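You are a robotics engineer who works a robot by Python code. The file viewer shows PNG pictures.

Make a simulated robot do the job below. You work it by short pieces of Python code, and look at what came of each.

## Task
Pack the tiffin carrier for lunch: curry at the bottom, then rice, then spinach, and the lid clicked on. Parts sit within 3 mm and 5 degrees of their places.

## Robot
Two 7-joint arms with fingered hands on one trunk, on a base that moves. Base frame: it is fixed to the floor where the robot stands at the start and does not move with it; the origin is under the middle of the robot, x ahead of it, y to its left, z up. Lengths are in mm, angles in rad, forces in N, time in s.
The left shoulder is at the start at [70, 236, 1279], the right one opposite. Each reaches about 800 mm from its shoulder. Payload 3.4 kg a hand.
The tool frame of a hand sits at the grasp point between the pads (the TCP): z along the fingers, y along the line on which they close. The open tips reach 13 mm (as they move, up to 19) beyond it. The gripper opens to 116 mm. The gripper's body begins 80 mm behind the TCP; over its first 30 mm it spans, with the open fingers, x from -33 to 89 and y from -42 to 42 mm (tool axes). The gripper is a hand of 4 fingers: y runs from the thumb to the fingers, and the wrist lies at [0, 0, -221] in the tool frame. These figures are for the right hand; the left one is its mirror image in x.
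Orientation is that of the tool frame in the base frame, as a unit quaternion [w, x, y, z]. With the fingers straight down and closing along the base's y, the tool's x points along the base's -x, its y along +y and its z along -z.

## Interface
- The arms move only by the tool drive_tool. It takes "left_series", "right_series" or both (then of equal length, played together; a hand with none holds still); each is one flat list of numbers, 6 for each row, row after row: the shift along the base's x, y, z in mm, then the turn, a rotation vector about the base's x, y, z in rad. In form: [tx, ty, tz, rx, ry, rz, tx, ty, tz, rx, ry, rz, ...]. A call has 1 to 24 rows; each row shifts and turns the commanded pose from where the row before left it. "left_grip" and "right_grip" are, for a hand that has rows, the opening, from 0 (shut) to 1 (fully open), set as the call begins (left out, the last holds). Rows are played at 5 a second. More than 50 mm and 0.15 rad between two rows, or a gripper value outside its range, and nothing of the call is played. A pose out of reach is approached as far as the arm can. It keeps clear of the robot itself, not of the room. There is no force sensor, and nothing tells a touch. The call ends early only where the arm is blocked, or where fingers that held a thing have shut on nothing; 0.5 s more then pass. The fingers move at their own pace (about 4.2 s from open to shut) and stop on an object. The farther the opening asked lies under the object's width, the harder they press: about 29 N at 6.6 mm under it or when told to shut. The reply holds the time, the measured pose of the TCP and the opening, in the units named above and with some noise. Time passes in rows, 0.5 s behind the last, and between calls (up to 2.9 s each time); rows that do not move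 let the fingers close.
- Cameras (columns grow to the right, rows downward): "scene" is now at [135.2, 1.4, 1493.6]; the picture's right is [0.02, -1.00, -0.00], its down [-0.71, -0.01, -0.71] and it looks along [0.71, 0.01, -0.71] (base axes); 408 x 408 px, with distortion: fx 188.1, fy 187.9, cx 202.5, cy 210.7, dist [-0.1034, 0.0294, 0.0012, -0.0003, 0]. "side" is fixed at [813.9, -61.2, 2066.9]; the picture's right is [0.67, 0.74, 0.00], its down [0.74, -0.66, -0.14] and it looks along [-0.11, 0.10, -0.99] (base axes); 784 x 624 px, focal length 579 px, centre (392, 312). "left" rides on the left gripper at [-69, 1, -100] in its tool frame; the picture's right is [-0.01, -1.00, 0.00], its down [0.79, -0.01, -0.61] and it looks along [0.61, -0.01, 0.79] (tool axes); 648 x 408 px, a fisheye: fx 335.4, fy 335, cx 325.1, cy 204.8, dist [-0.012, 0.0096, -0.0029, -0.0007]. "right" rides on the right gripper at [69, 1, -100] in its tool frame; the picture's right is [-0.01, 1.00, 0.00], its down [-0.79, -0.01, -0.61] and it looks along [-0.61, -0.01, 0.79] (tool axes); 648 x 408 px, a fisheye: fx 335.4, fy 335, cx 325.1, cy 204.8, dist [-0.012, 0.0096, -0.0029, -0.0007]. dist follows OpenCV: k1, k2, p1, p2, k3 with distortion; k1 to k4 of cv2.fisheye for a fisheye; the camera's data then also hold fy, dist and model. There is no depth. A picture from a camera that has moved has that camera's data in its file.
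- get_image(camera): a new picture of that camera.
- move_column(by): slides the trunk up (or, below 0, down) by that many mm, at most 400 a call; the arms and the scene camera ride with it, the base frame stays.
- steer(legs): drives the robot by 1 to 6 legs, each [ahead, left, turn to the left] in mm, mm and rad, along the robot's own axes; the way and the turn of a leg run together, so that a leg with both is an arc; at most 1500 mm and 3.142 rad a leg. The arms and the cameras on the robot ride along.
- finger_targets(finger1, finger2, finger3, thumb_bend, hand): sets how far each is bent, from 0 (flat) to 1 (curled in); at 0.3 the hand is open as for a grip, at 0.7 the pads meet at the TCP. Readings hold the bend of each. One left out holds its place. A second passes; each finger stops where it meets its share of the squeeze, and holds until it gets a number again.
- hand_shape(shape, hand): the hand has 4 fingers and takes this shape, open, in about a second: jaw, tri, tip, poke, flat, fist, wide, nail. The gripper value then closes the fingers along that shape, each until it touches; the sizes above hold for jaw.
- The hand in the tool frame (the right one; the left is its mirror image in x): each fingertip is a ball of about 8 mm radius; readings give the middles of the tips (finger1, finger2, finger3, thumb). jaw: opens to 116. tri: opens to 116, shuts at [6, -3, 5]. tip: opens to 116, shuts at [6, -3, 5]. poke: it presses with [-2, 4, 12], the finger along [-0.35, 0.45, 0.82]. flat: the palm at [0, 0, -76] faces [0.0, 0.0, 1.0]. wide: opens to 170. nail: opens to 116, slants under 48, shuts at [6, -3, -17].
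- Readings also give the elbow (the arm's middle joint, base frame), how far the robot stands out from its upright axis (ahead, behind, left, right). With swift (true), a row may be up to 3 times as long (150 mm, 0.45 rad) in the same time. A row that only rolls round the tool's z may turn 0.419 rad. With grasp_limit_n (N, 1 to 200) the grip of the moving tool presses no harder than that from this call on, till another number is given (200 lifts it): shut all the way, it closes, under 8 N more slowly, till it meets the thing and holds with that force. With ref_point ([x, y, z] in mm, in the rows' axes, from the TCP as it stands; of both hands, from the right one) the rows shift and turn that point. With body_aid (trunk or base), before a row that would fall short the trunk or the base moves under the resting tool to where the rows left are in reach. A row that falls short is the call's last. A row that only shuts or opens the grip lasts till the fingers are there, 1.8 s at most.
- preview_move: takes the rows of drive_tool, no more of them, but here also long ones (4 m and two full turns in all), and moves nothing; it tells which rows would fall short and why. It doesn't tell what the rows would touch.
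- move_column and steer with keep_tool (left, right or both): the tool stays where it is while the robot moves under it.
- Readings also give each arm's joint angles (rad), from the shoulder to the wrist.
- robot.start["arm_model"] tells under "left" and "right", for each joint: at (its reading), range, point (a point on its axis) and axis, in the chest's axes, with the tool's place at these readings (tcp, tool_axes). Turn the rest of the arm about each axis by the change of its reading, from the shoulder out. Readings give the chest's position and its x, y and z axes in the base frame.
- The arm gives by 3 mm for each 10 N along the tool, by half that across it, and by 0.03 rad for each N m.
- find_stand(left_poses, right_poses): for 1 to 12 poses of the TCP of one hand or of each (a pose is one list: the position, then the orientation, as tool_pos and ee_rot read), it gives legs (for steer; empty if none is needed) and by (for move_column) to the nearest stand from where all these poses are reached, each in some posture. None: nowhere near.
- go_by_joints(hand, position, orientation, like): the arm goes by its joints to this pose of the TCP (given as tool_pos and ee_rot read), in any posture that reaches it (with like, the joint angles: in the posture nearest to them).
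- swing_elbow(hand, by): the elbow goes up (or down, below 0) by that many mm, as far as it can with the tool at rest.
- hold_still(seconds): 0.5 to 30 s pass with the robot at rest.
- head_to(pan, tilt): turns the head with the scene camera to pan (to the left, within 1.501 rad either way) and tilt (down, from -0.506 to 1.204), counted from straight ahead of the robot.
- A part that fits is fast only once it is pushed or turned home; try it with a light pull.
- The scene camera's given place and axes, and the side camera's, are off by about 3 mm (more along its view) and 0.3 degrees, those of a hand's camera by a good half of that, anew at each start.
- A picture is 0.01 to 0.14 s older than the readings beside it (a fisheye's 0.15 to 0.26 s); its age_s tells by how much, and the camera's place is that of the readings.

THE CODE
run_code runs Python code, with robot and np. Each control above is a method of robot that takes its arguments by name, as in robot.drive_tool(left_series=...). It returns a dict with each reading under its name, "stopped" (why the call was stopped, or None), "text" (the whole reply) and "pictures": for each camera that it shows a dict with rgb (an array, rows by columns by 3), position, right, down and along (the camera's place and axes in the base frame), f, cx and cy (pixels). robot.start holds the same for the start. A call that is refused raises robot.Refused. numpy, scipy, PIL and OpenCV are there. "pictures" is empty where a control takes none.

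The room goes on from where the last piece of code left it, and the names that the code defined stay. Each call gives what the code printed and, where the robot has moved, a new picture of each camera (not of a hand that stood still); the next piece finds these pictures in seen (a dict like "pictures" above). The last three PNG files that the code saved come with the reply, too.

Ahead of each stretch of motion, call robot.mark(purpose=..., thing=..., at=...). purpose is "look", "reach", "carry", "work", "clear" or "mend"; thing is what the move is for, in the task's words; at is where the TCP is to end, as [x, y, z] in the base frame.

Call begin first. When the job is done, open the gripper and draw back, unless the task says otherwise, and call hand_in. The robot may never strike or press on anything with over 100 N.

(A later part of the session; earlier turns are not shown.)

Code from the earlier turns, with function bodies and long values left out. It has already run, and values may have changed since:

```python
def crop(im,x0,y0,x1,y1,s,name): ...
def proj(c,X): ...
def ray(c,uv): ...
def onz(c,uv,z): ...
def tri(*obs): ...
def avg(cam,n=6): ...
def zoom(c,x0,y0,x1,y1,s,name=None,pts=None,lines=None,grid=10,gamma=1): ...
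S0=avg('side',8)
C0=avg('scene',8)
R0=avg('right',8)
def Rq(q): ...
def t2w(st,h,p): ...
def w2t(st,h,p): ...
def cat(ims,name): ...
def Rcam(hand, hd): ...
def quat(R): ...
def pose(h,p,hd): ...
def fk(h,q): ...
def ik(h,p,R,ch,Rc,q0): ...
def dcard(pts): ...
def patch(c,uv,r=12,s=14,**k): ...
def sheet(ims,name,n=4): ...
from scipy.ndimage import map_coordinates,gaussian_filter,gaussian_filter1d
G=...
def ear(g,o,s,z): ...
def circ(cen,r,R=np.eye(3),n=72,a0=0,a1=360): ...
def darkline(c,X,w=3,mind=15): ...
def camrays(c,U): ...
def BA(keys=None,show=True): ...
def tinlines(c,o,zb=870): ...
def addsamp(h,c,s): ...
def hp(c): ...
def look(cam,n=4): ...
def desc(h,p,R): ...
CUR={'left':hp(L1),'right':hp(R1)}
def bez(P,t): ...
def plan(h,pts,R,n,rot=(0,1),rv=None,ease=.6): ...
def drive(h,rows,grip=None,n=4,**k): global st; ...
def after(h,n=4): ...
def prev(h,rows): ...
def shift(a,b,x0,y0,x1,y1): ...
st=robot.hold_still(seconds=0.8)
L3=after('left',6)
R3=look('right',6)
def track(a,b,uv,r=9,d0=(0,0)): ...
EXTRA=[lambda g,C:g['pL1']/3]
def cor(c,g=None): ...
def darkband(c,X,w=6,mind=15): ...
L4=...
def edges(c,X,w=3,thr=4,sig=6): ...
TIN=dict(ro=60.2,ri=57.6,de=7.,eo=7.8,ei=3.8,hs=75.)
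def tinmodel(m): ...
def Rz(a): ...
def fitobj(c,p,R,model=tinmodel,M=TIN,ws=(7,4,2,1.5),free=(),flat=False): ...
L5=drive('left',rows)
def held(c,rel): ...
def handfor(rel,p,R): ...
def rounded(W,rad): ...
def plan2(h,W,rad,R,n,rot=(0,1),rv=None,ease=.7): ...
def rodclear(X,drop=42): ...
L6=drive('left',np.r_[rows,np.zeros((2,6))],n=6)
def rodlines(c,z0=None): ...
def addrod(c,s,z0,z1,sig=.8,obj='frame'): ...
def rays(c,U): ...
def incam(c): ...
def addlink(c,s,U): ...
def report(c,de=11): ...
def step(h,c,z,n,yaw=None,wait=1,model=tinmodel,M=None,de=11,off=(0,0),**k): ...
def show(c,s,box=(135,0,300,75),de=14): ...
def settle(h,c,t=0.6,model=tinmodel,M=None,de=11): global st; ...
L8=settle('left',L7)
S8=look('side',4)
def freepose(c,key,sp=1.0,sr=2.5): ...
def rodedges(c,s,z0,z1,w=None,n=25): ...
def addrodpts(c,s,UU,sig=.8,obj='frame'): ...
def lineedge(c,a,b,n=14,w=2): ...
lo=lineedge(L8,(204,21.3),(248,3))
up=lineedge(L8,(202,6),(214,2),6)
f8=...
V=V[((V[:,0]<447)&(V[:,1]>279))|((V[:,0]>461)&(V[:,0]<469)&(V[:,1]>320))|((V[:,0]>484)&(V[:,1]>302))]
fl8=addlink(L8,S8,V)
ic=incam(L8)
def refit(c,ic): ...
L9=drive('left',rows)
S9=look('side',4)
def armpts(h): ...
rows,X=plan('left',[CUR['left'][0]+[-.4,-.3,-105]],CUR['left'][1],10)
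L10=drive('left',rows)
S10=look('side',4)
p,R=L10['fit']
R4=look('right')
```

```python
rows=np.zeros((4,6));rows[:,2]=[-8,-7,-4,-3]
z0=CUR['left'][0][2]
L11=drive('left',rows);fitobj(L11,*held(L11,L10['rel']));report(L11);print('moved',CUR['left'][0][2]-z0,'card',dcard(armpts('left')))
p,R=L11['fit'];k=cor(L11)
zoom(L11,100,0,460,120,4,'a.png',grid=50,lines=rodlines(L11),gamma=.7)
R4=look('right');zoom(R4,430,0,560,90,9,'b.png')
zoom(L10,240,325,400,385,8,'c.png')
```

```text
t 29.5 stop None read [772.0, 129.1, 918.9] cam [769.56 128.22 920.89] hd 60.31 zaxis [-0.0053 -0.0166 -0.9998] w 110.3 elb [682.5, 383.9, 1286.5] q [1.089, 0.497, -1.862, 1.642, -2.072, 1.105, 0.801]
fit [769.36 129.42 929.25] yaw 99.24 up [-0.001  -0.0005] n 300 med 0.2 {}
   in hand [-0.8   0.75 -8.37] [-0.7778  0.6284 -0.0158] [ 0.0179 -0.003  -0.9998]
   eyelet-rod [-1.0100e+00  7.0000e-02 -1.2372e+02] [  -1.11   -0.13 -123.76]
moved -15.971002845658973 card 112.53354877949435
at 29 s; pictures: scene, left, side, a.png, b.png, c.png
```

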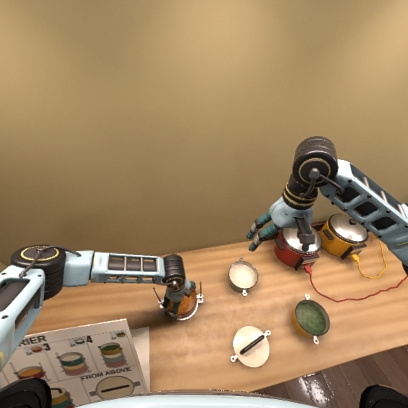

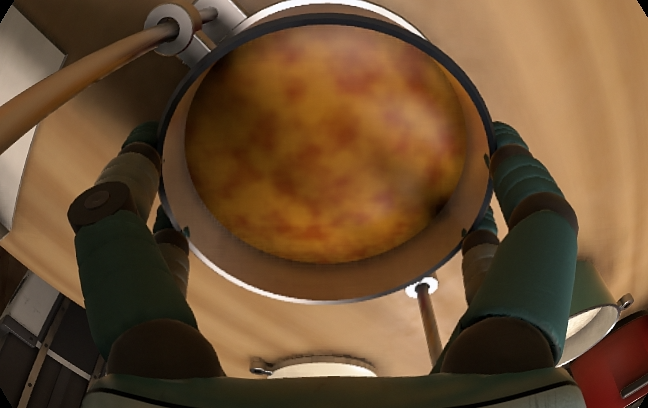

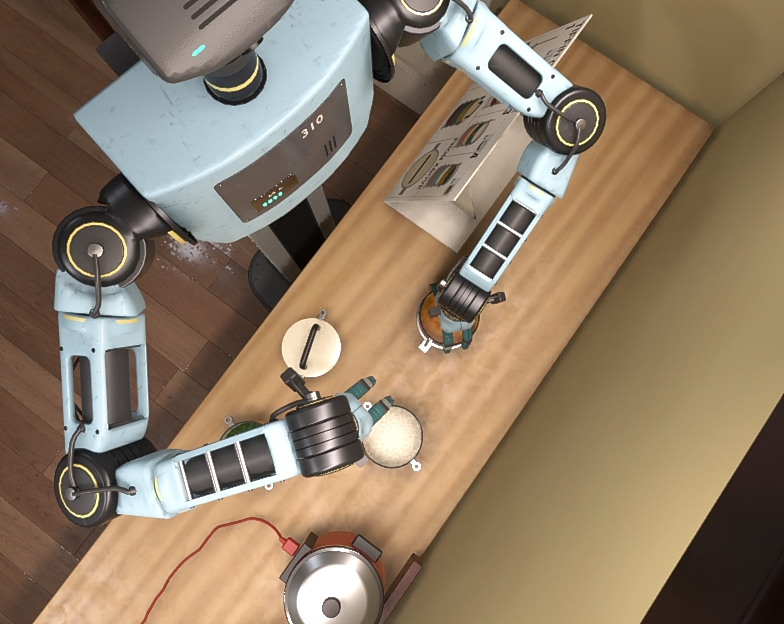

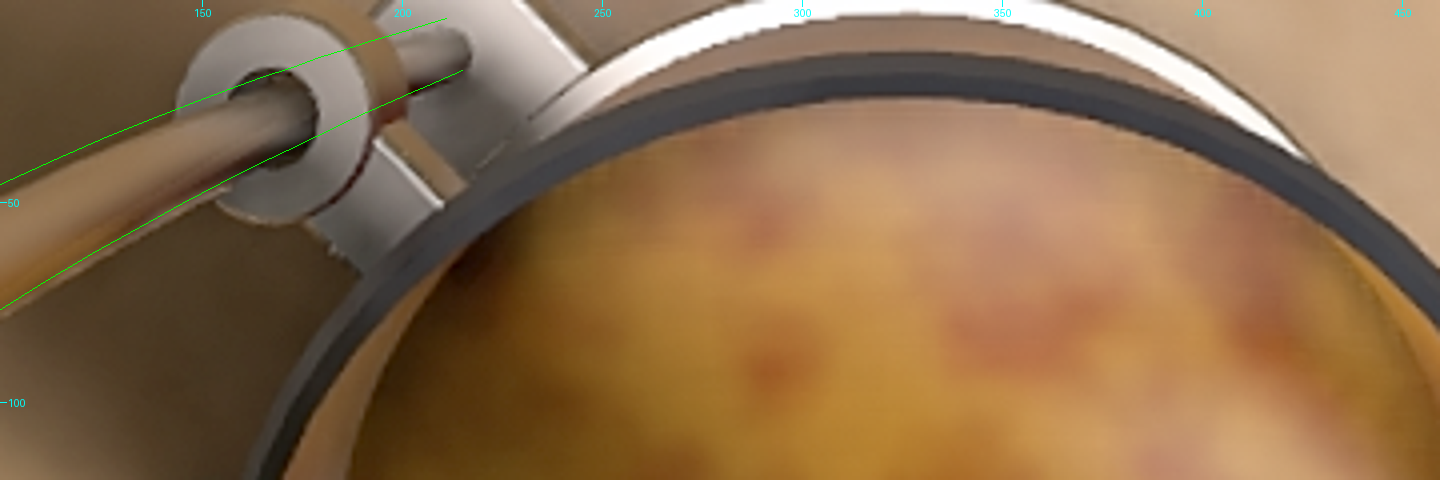

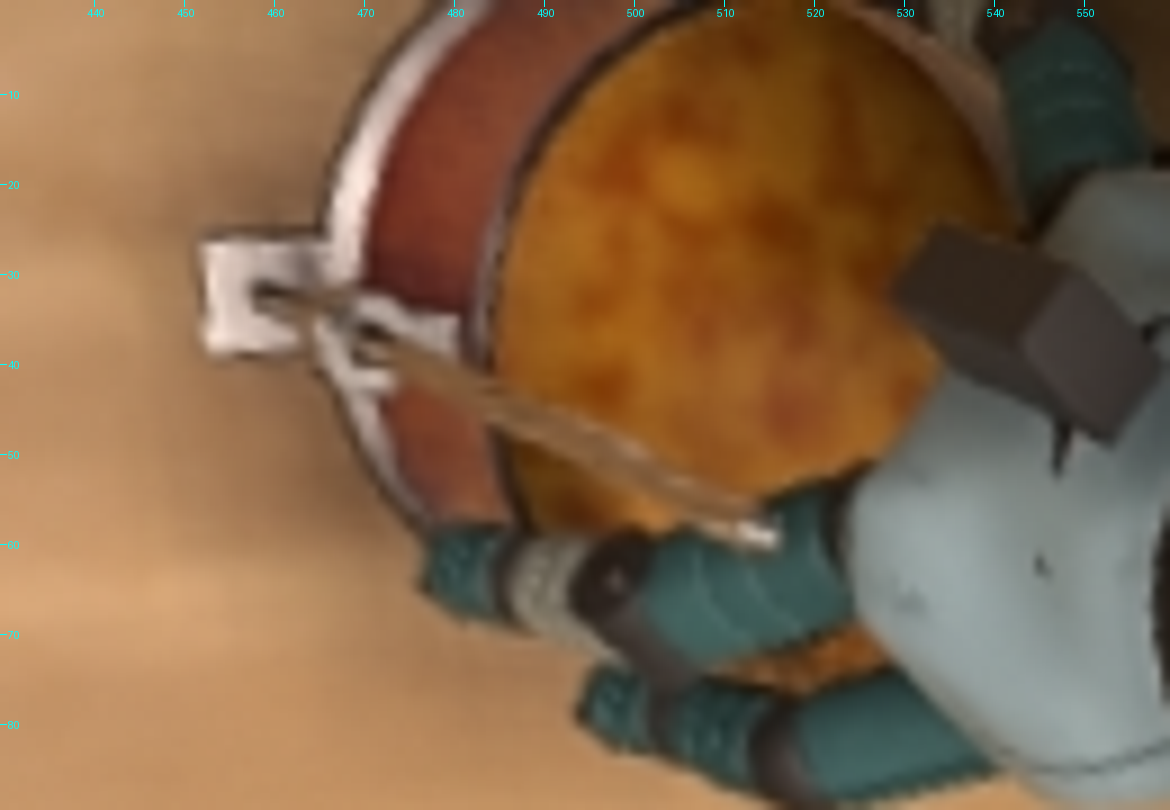

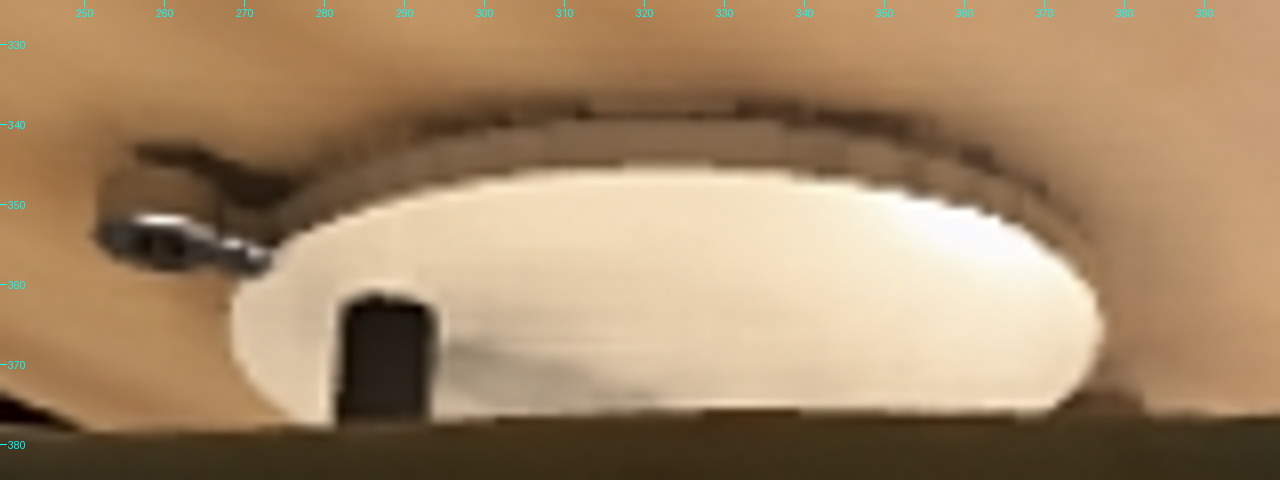

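```python
robot.mark(purpose='clear',thing='curry tin',at=[800,350,1120])
rows=np.zeros((3,6));rows[0,2]=4
c=drive('left',rows,grip=0.85);fitobj(c,*L11['fit'])
assert st['left_width']>130
r=robot.hand_shape(shape='wide',hand='right')
CUR['right']=hp(look('right',1));CUR['left']=hp(look('left',1))
p0=CUR['left'][0]
rl,Xl=plan2('left',[[p0[0],p0[1],1120],[800,350,1120]],[(55,90)],Rcam('left',80),16,rot=(.5,1))
tgt=[*G['rice'][:2],910]
rr_,Xr=plan('right',[[tgt[0],tgt[1],1200],[tgt[0],tgt[1],1100],tgt],Rcam('right',G['rice'][2]+38),16,rot=(0,.65),ease=.8)
print(Xl.round(0)[5:10],np.linalg.norm(Xl-Xr,axis=1).min(),np.abs(rr_).max(0))
fl_=lambda a:[float(v) for v in np.ravel(a)]
pv=robot.preview_move(left_series=fl_(rl),right_series=fl_(rr_))['text'];print(pv)
assert 'every row is in reach' in pv
robot.mark(purpose='reach',thing='rice tin',at=fl_(tgt))
st=robot.drive_tool(left_series=fl_(rl),right_series=fl_(rr_),right_grip=0.85)
L12=after('left');R5=after('right')
fitobj(R5,[*G['rice'][:2],G['zr'][0]],Rz(G['rice'][2]),ws=(10,7,4,2,1.5))
fitobj(L12,*L11['fit'],ws=(3,2,1.5))
zoom(R5,100,0,560,360,2.5,'a.png',grid=50,lines=R5['lines'])
zoom(L12,200,140,440,390,4.5,'b.png',grid=20,lines=L12['lines']+rodlines(L12,930))
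```

```text
t 30.8 stop None read [772.1, 129.4, 918.7] cam [772.62 129.44 918.67] hd 60.28 zaxis [-0.0074 -0.0134 -0.9999] w 144.7 elb [682.5, 383.9, 1286.5] q [1.089, 0.499, -1.862, 1.644, -2.07, 1.108, 0.801]
fit [769.2  129.33 928.4 ] yaw 97.87 up [-0.0431 -0.0287] n 191 med 0.51 {}
   in hand [ 1.94  2.91 -9.7 ] [-0.7917  0.6099 -0.0348] [ 0.0616  0.023  -0.9978]
max step 34.4 0.052
[[ 773.  129. 1018.]
 [ 773.  129. 1049.]
 [ 773.  132. 1083.]
 [ 776.  155. 1108.]
 [ 780.  187. 1118.]] 266.52787909970033 [1.22954694e+01 4.19204274e+00 3.29917229e+01 2.26429197e-04
 3.46535176e-04 7.31168652e-02]
every row is in reach
left fingertips at the last pose, as now bent (base frame): [[723.0, 382.0, 1124.0], [716.0, 345.0, 1123.0], [875.0, 317.0, 1125.0], [881.0, 354.0, 1125.0]]
right fingertips at the last pose, as now bent (base frame): [[798.0, -47.0, 922.0], [829.0, -25.0, 922.0], [939.0, -177.0, 922.0], [908.0, -200.0, 923.0]]
t 36.3 stop None read [799.1, 350.2, 1118.7] cam [ 797.23  350.03 1119.33] hd 79.66 zaxis [-0.0017 -0.0031 -1.    ] w 144.2 elb [558.7, 533.1, 1391.4] q [1.408, 1.304, -1.611, 2.051, -1.7, 1.414, 0.572]
t 36.3 stop None read [868.6, -111.8, 909.7] cam [ 867.98 -111.06  911.03] hd -144.20 zaxis [ 3.0e-04 -2.1e-03 -1.0e+00] w 143.3 elb [666.3, -305.4, 1256.7] q [0.897, 0.518, -1.459, 1.295, -2.091, 1.203, 1.794]
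fit [ 867.73 -111.82  923.29] yaw 178.02 up [-0.0011  0.    ] n 306 med 0.19 {}
   in hand [  0.66  -0.49 -12.25] [7.904e-01 6.125e-01 7.000e-04] [ 0.0019 -0.0013 -1.    ]
fit [769.18 128.79 926.27] yaw 99.36 up [0.0035 0.0028] n 318 med 0.23 {}
   in hand [222.03 -12.34 193.78] [-9.415e-01  3.371e-01 -6.000e-04] [-0.     -0.0019 -1.    ]
at 36 s; pictures: scene, right, left, side, a.png, b.png
```

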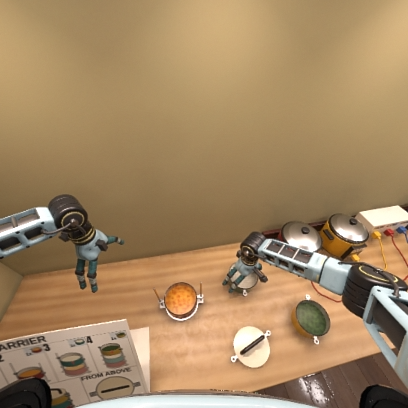

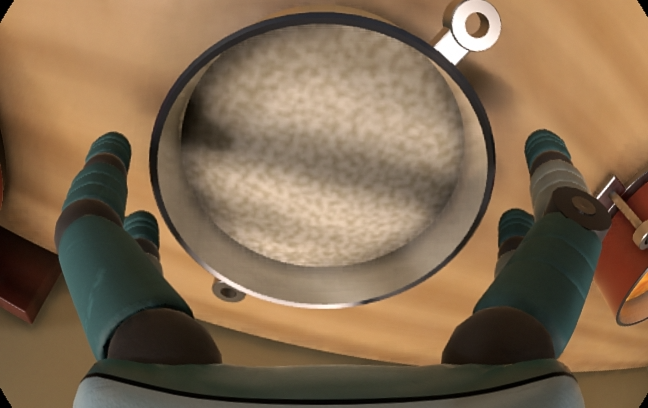

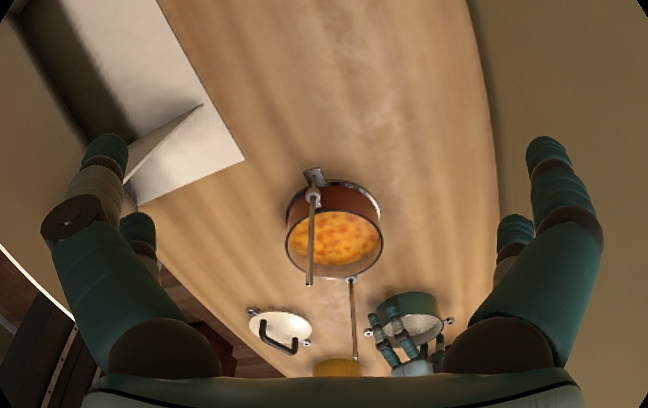

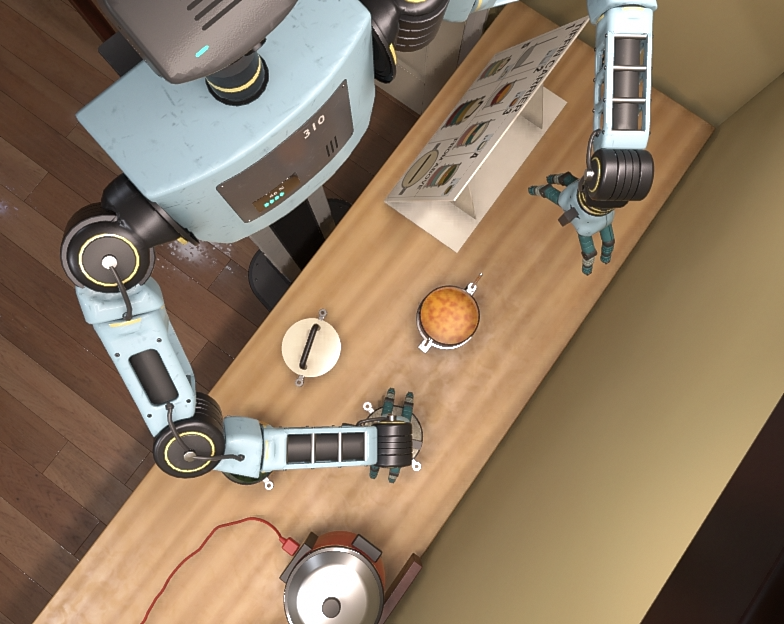

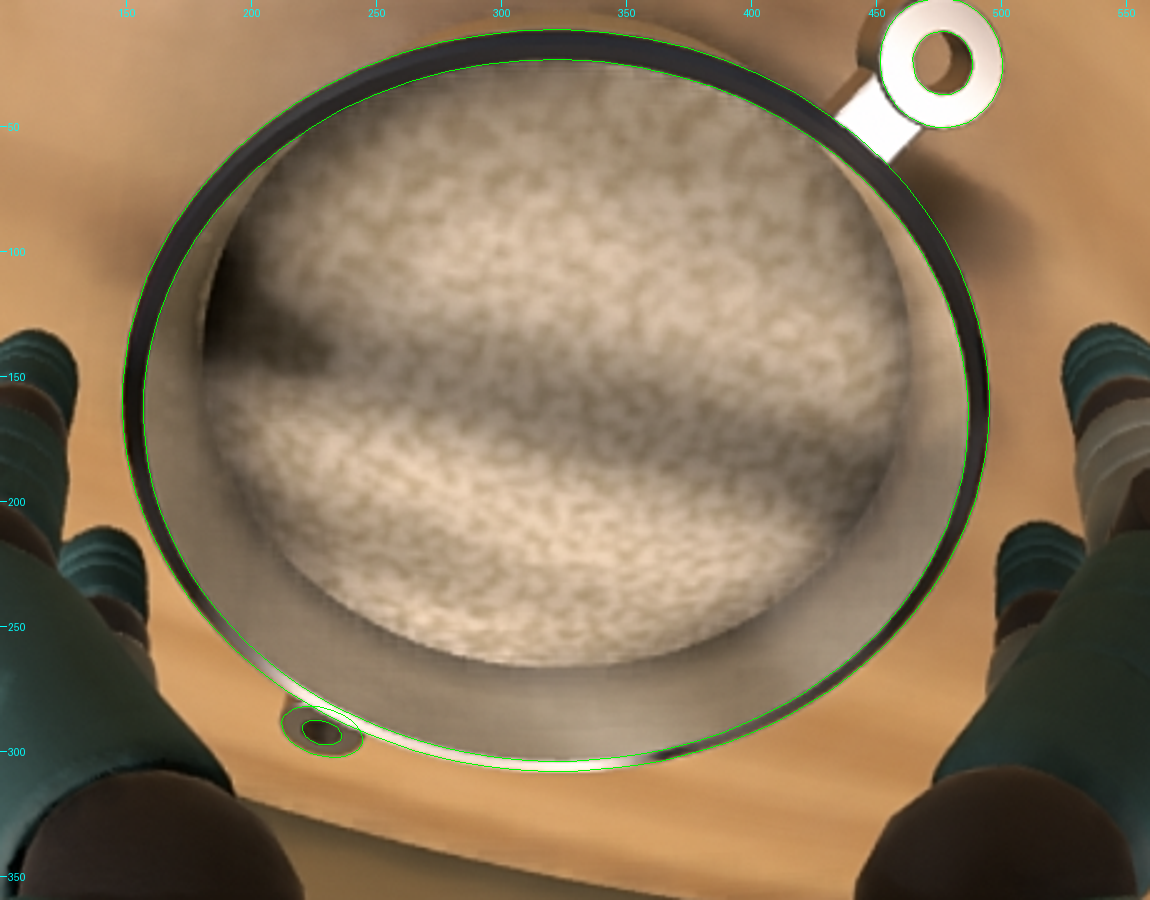

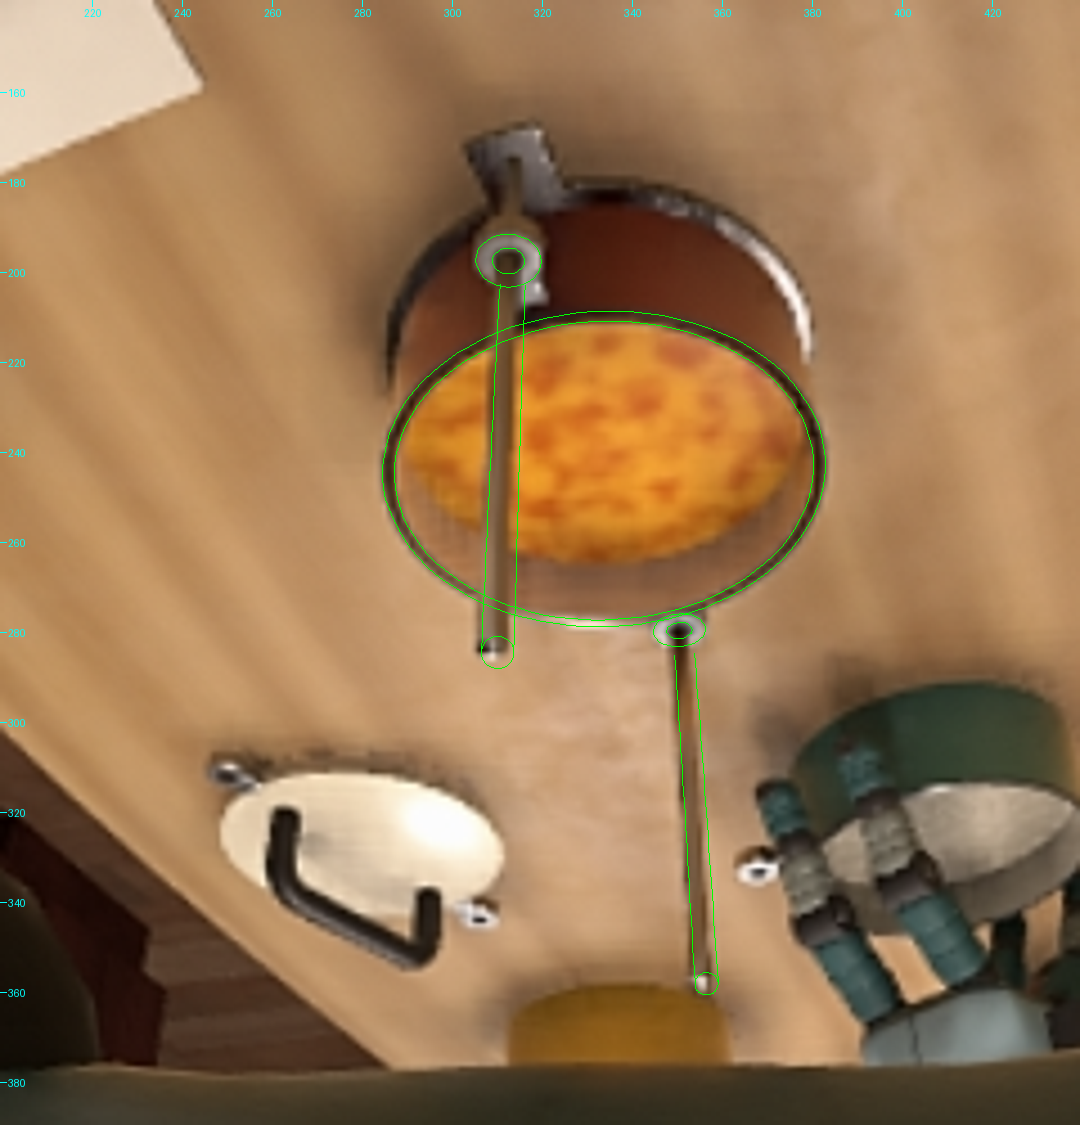

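```python
S12=look('side',6)
print('frame shift px',np.array(track(S0,S12,(481,273),4))-(481,273),np.array(track(S0,S12,(421,350),4))-(421,350))
cat([zoom(S0,410,262,495,360,8),zoom(S12,410,262,495,360,8)],'c.png')
R6=drive('right',np.zeros((1,6)),grip=0.0,grasp_limit_n=22);fitobj(R6,*R5['fit'],ws=(14,10,7,4,2,1.5));print(st['right_fingertips'])
assert 105<st['right_width']<116
robot.mark(purpose='carry',thing='rice tin',at=[770,129,968])
rows,X=plan('right',[CUR['right'][0]+[0,0,25]],CUR['right'][1],3)
R7=drive('right',rows);fitobj(R7,*held(R7,R6['rel']))
zoom(R7,100,0,560,360,2.5,'a.png',grid=50,lines=R7['lines'])
```

```text
frame shift px [-0.32  0.54] [ 0.38 -0.29]
t 38.0 stop None read [869.1, -111.4, 910.7] cam [ 867.92 -112.48  913.04] hd -144.17 zaxis [-1.0e-04 -6.6e-03 -1.0e+00] w 121.6 elb [662.9, -304.7, 1255.0] q [0.899, 0.518, -1.459, 1.299, -2.093, 1.206, 1.796]
fit [ 868.69 -112.92  923.74] yaw 178.07 up [0.001 0.003] n 304 med 0.19 {}
   in hand [ -0.33  -0.86 -10.7 ] [ 0.7906  0.6123 -0.0011] [ 0.0013 -0.0035 -1.    ]
[[19.1, 63.7, 4.6], [-18.7, 65.3, 5.4], [-19.1, -69.8, 1.6], [18.4, -68.6, 2.6]]
Traceback (most recent call last):
  File "code29", line 6, in <module>
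    assert 105<st['right_width']<116
           ^^^^^^^^^^^^^^^^^^^^^^^^^
AssertionError
at 38 s; pictures: scene, right, side, c.png
```

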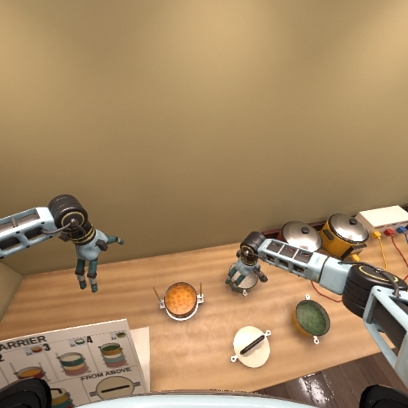

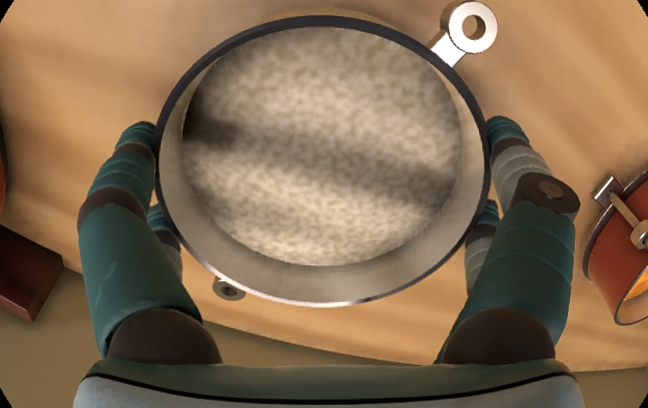

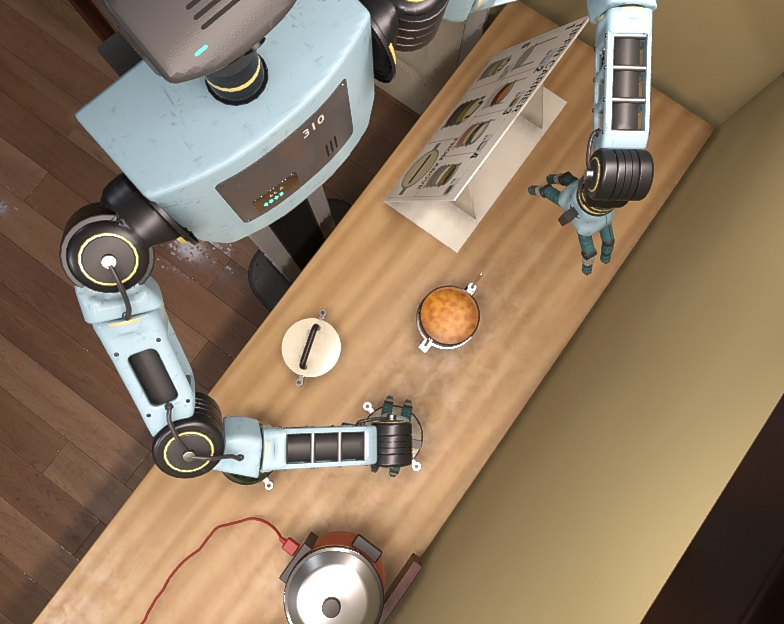

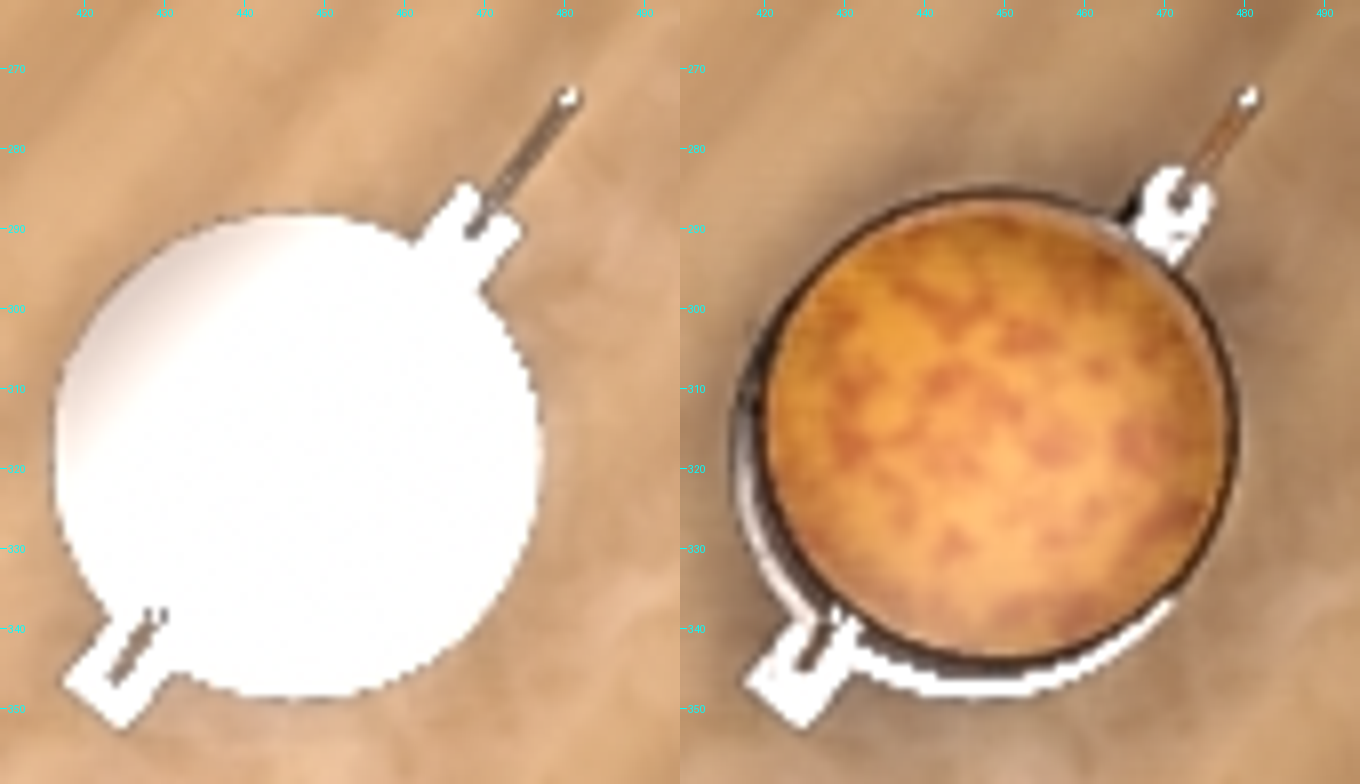

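```python
st=robot.hold_still(seconds=0.8);R6=after('right');fitobj(R6,*R5['fit'],ws=(14,10,7,4,2,1.5));print(st['right_fingertips'],st['right_bend'])
zoom(R6,60,0,600,360,2.5,'a.png',grid=50,gamma=.7)
```

```text
t 38.8 stop None read [869.0, -111.3, 910.8] cam [ 867.81 -112.49  913.21] hd -144.16 zaxis [-1.0e-04 -4.8e-03 -1.0e+00] w 121.7 elb [659.4, -306.2, 1254.9] q [0.899, 0.52, -1.459, 1.299, -2.091, 1.204, 1.794]
fit [ 868.6  -112.92  923.82] yaw 178.05 up [0.0015 0.0032] n 309 med 0.2 {}
   in hand [ -0.36  -0.85 -10.61] [ 0.7903  0.6128 -0.0015] [-2.0e-04 -2.1e-03 -1.0e+00]
[[19.1, 63.7, 4.6], [-18.7, 65.3, 5.4], [-19.1, -69.8, 1.6], [18.4, -68.6, 2.6]] [0.32, 0.31, 0.26, 0.31]
at 39 s; pictures: scene, side, a.png
```

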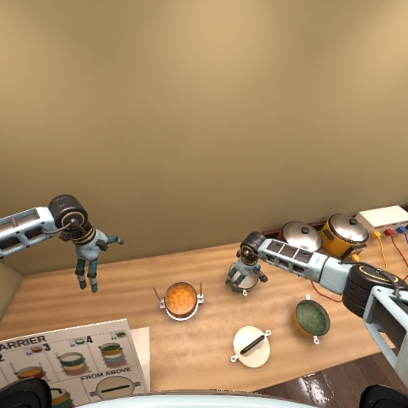

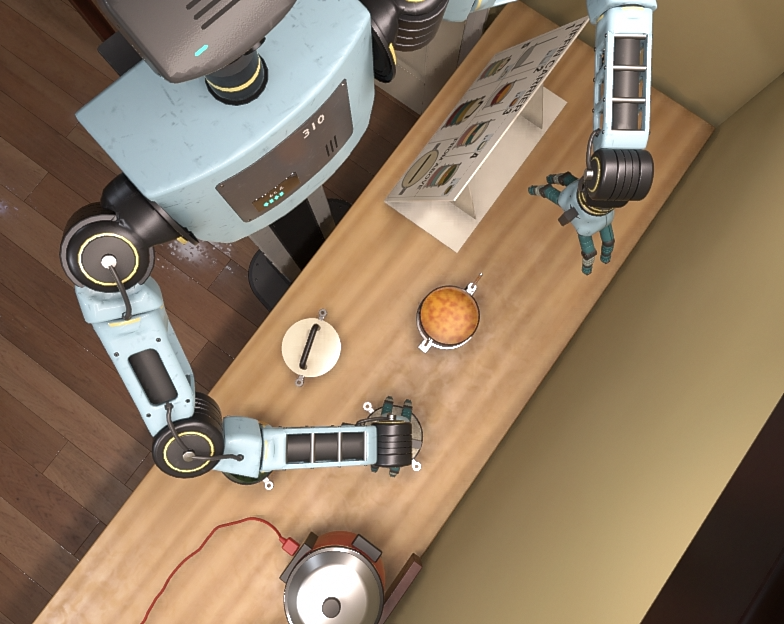

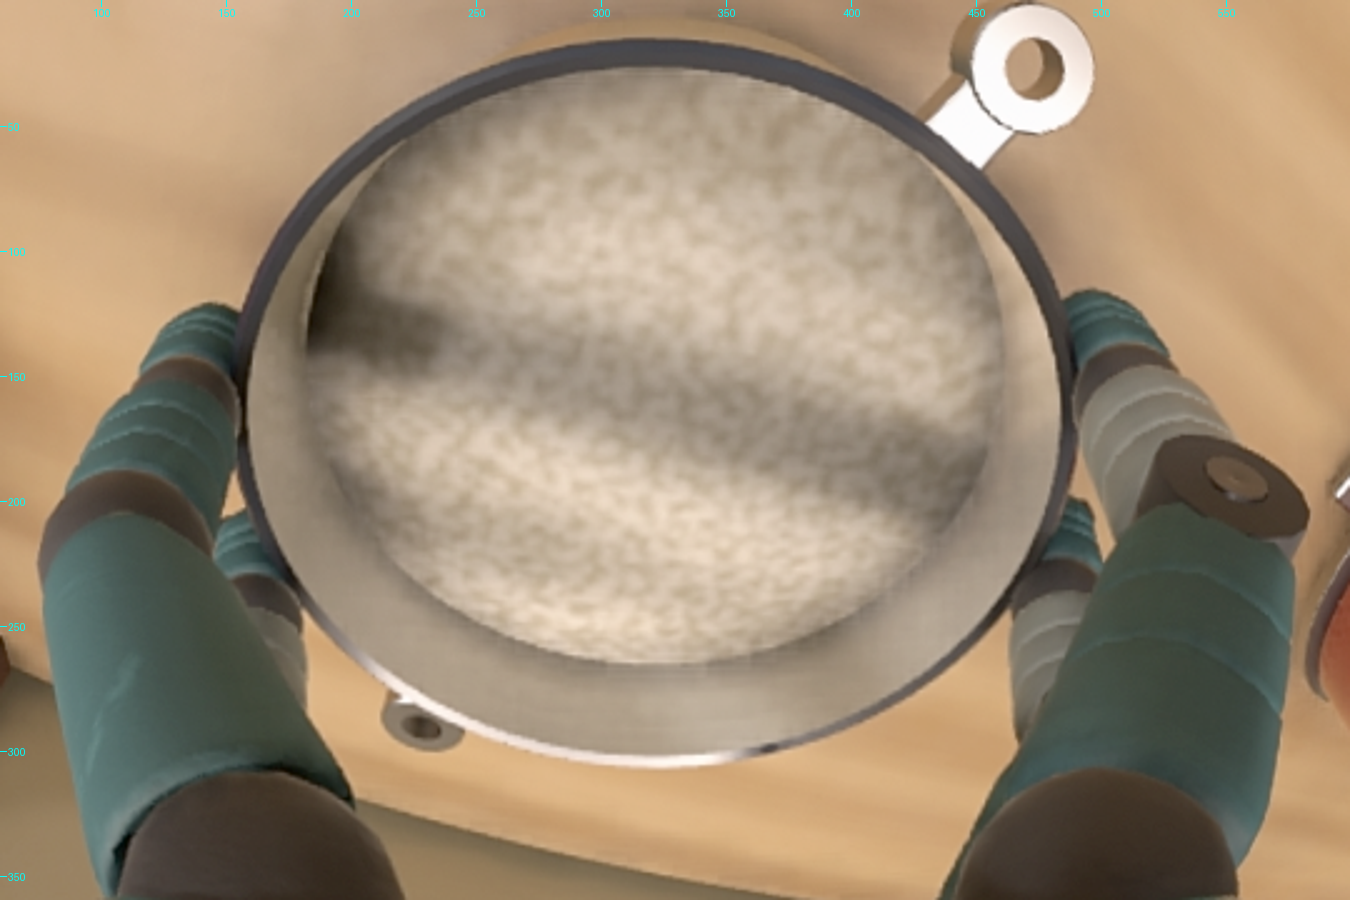

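```python
R6b=drive('right',np.zeros((1,6)),grip=0.0,grasp_limit_n=28);fitobj(R6b,*R6['fit'],ws=(14,10,7,4,2,1.5));print(st['right_fingertips'],st['right_bend'])
zoom(R6b,60,0,600,360,2.5,'a.png',grid=50,gamma=.7)
```

```text
t 39.4 stop None read [868.9, -111.2, 911.1] cam [ 869.03 -112.34  913.61] hd -144.17 zaxis [ 1.0e-04 -2.3e-03 -1.0e+00] w 121.2 elb [663.4, -306.8, 1257.7] q [0.901, 0.52, -1.457, 1.299, -2.089, 1.206, 1.792]
fit [ 869.84 -112.82  924.09] yaw 178.05 up [0.0006 0.0006] n 305 med 0.2 {}
   in hand [ -0.37  -0.88 -10.48] [ 7.903e-01  6.127e-01 -7.000e-04] [ 5.0e-04 -1.8e-03 -1.0e+00]
[[19.1, 63.7, 4.6], [-18.7, 65.3, 5.4], [-19.1, -69.8, 1.6], [19.4, -70.1, 3.0]] [0.31, 0.31, 0.26, 0.3]
at 39 s; pictures: scene, side, a.png
```

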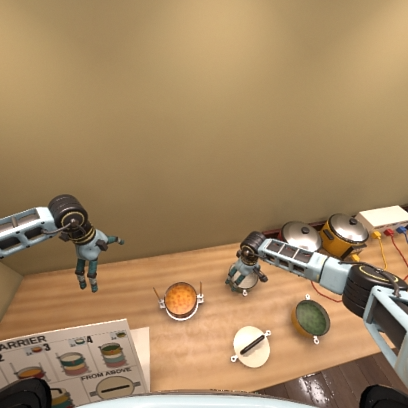

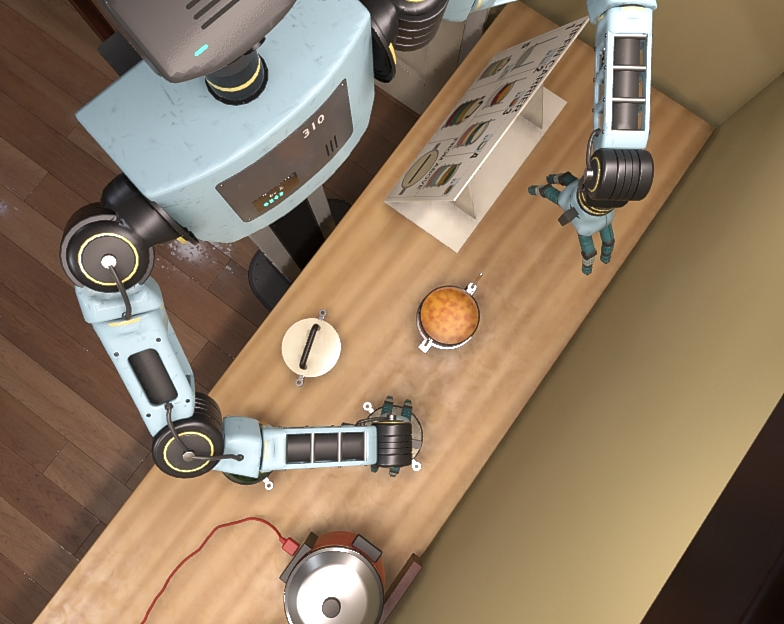

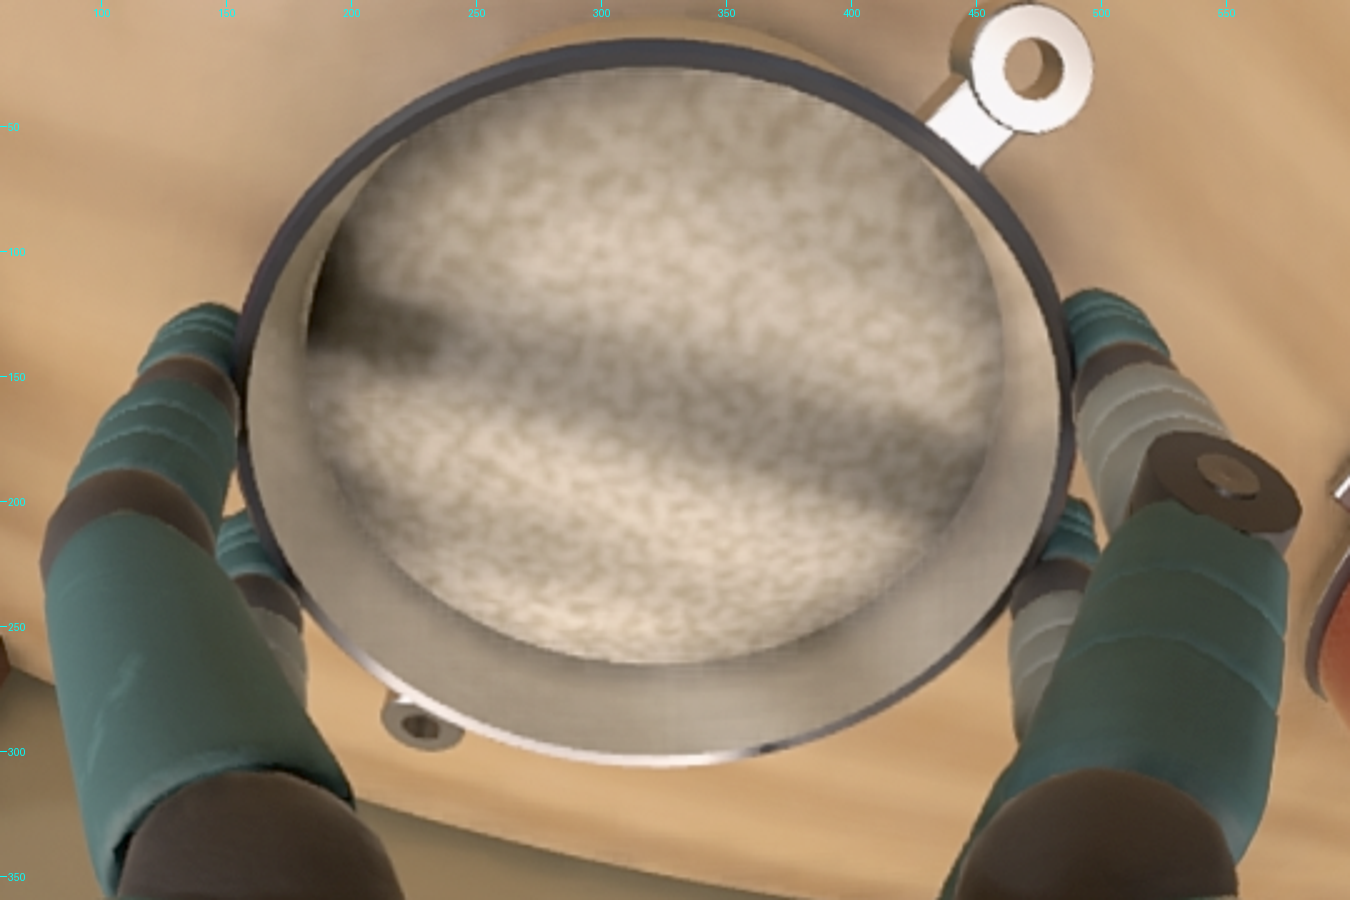

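```python
robot.mark(purpose='carry',thing='rice tin',at=[770,129,968])
rows=np.zeros((4,6));rows[:,2]=[3,4,5,5]
R7=drive('right',rows);fitobj(R7,*held(R7,R6b['rel']),ws=(14,10,7,4,2,1.5));print(st['right_fingertips'],st['right_bend'])
zoom(R7,60,0,600,360,2.5,'a.png',grid=50,lines=R7['lines'],gamma=.7)
```

```text
t 40.9 stop None read [867.9, -112.8, 926.9] cam [ 869.6  -111.75  928.37] hd -144.27 zaxis [ 0.001  -0.0023 -1.    ] w 112.7 elb [665.1, -312.2, 1260.5] q [0.916, 0.55, -1.449, 1.358, -2.084, 1.241, 1.813]
fit [ 872.02 -113.14  932.44] yaw 174.14 up [-0.0605 -0.144 ] n 142 med 0.42 {}
   in hand [-1.15 -2.55 -4.07] [0.7471 0.6632 0.0448] [ 0.1337 -0.0839 -0.9875]
[[19.0, 58.9, 6.9], [-18.8, 60.6, 7.3], [-18.5, -67.5, 3.2], [18.9, -65.6, 4.1]] [0.35, 0.34, 0.29, 0.31]
at 41 s; pictures: scene, right, side, a.png
```

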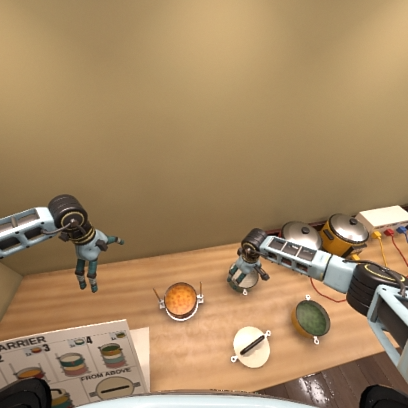

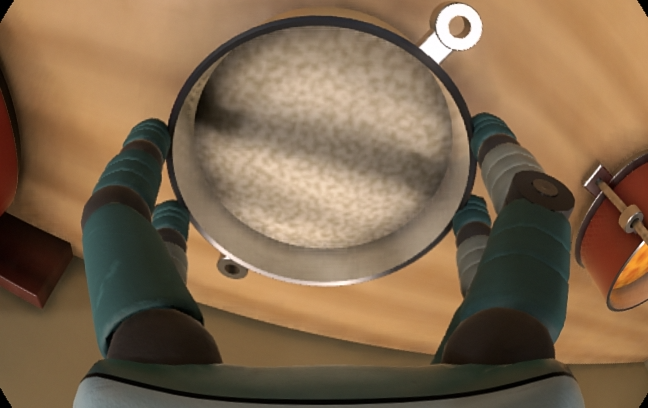

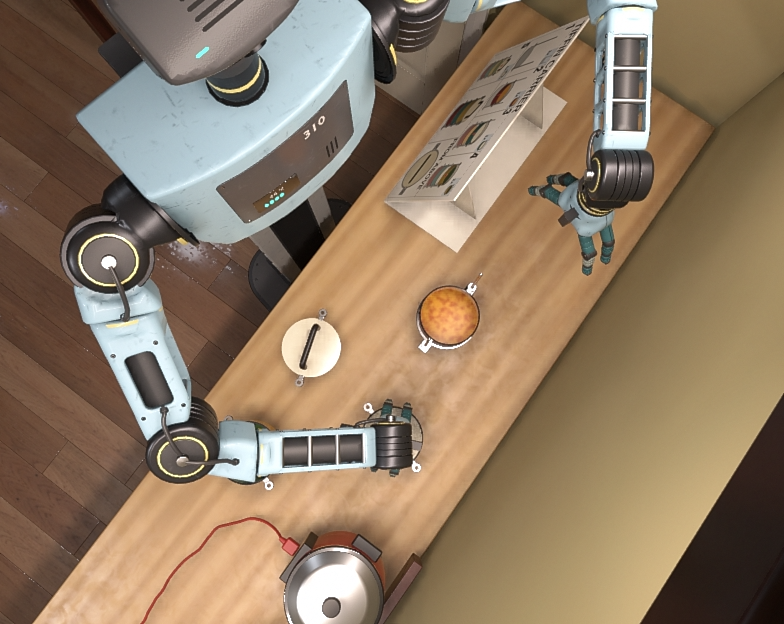

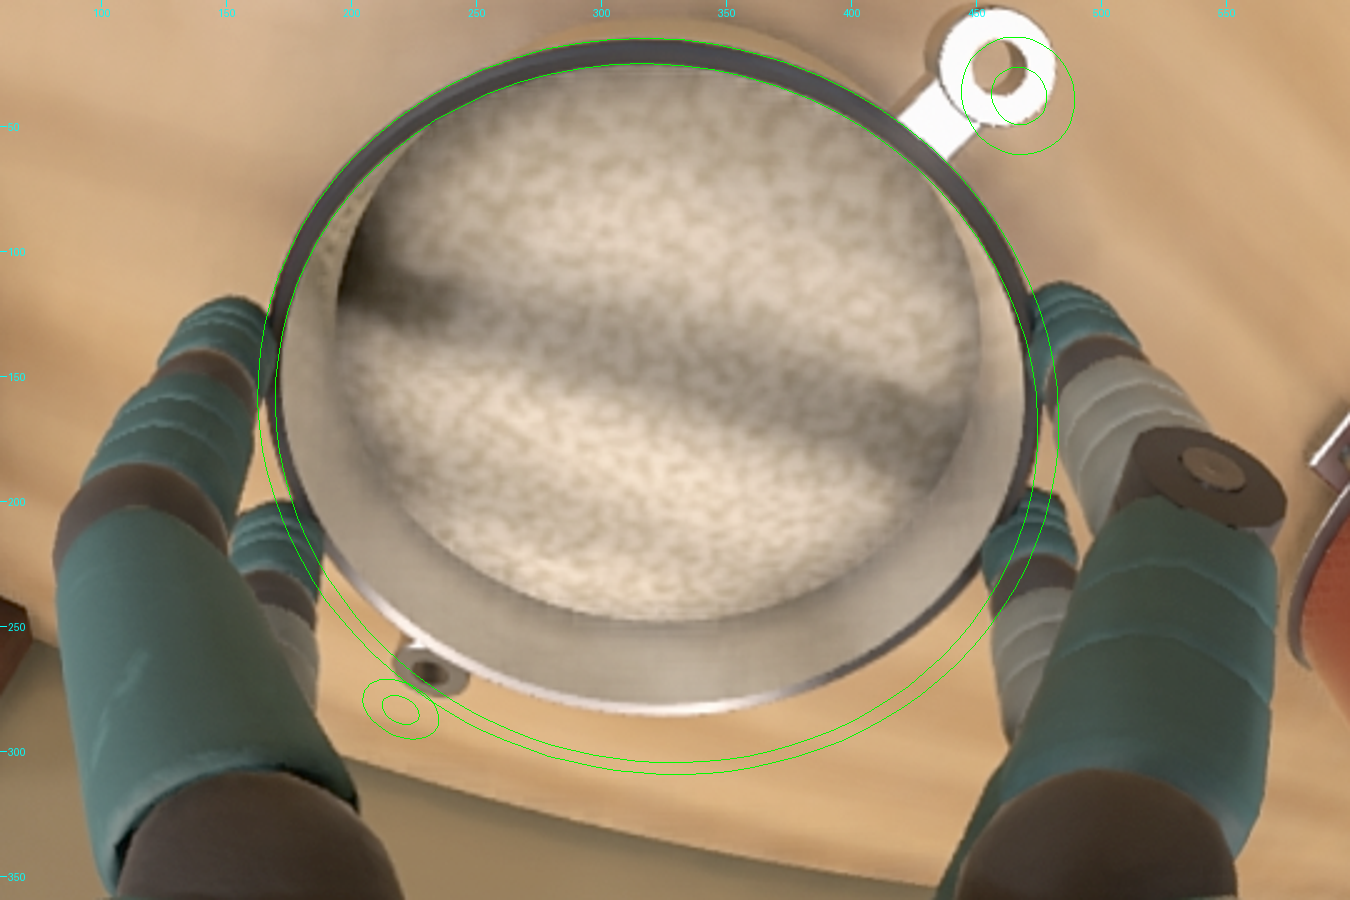

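```python
fitobj(R7,*R6b['fit'],ws=(14,10,7,4,2,1.5))
zoom(R7,60,0,600,360,2.5,'a.png',grid=50,lines=R7['lines'],gamma=.7)
L13=look('left');cat([zoom(L12,355,280,465,380,6.5),zoom(L13,355,280,465,380,6.5)],'b.png')
def fingers(c): return [zoom(c,80,100,220,270,2.6,gamma=.6,grid=50),zoom(c,440,100,580,270,2.6,gamma=.6,grid=50)]
sheet(fingers(L4)+fingers(L5)+fingers(R6b)+fingers(R7),'c.png')
```

```text
fit [ 871.98 -112.42  926.18] yaw 177.4 up [ 0.0263 -0.0212] n 316 med 0.2 {}
   in hand [-1.54 -1.93  2.19] [ 0.7842  0.6199 -0.0284] [-0.0085 -0.035  -0.9993]
at 41 s; pictures: a.png, b.png, c.png
```

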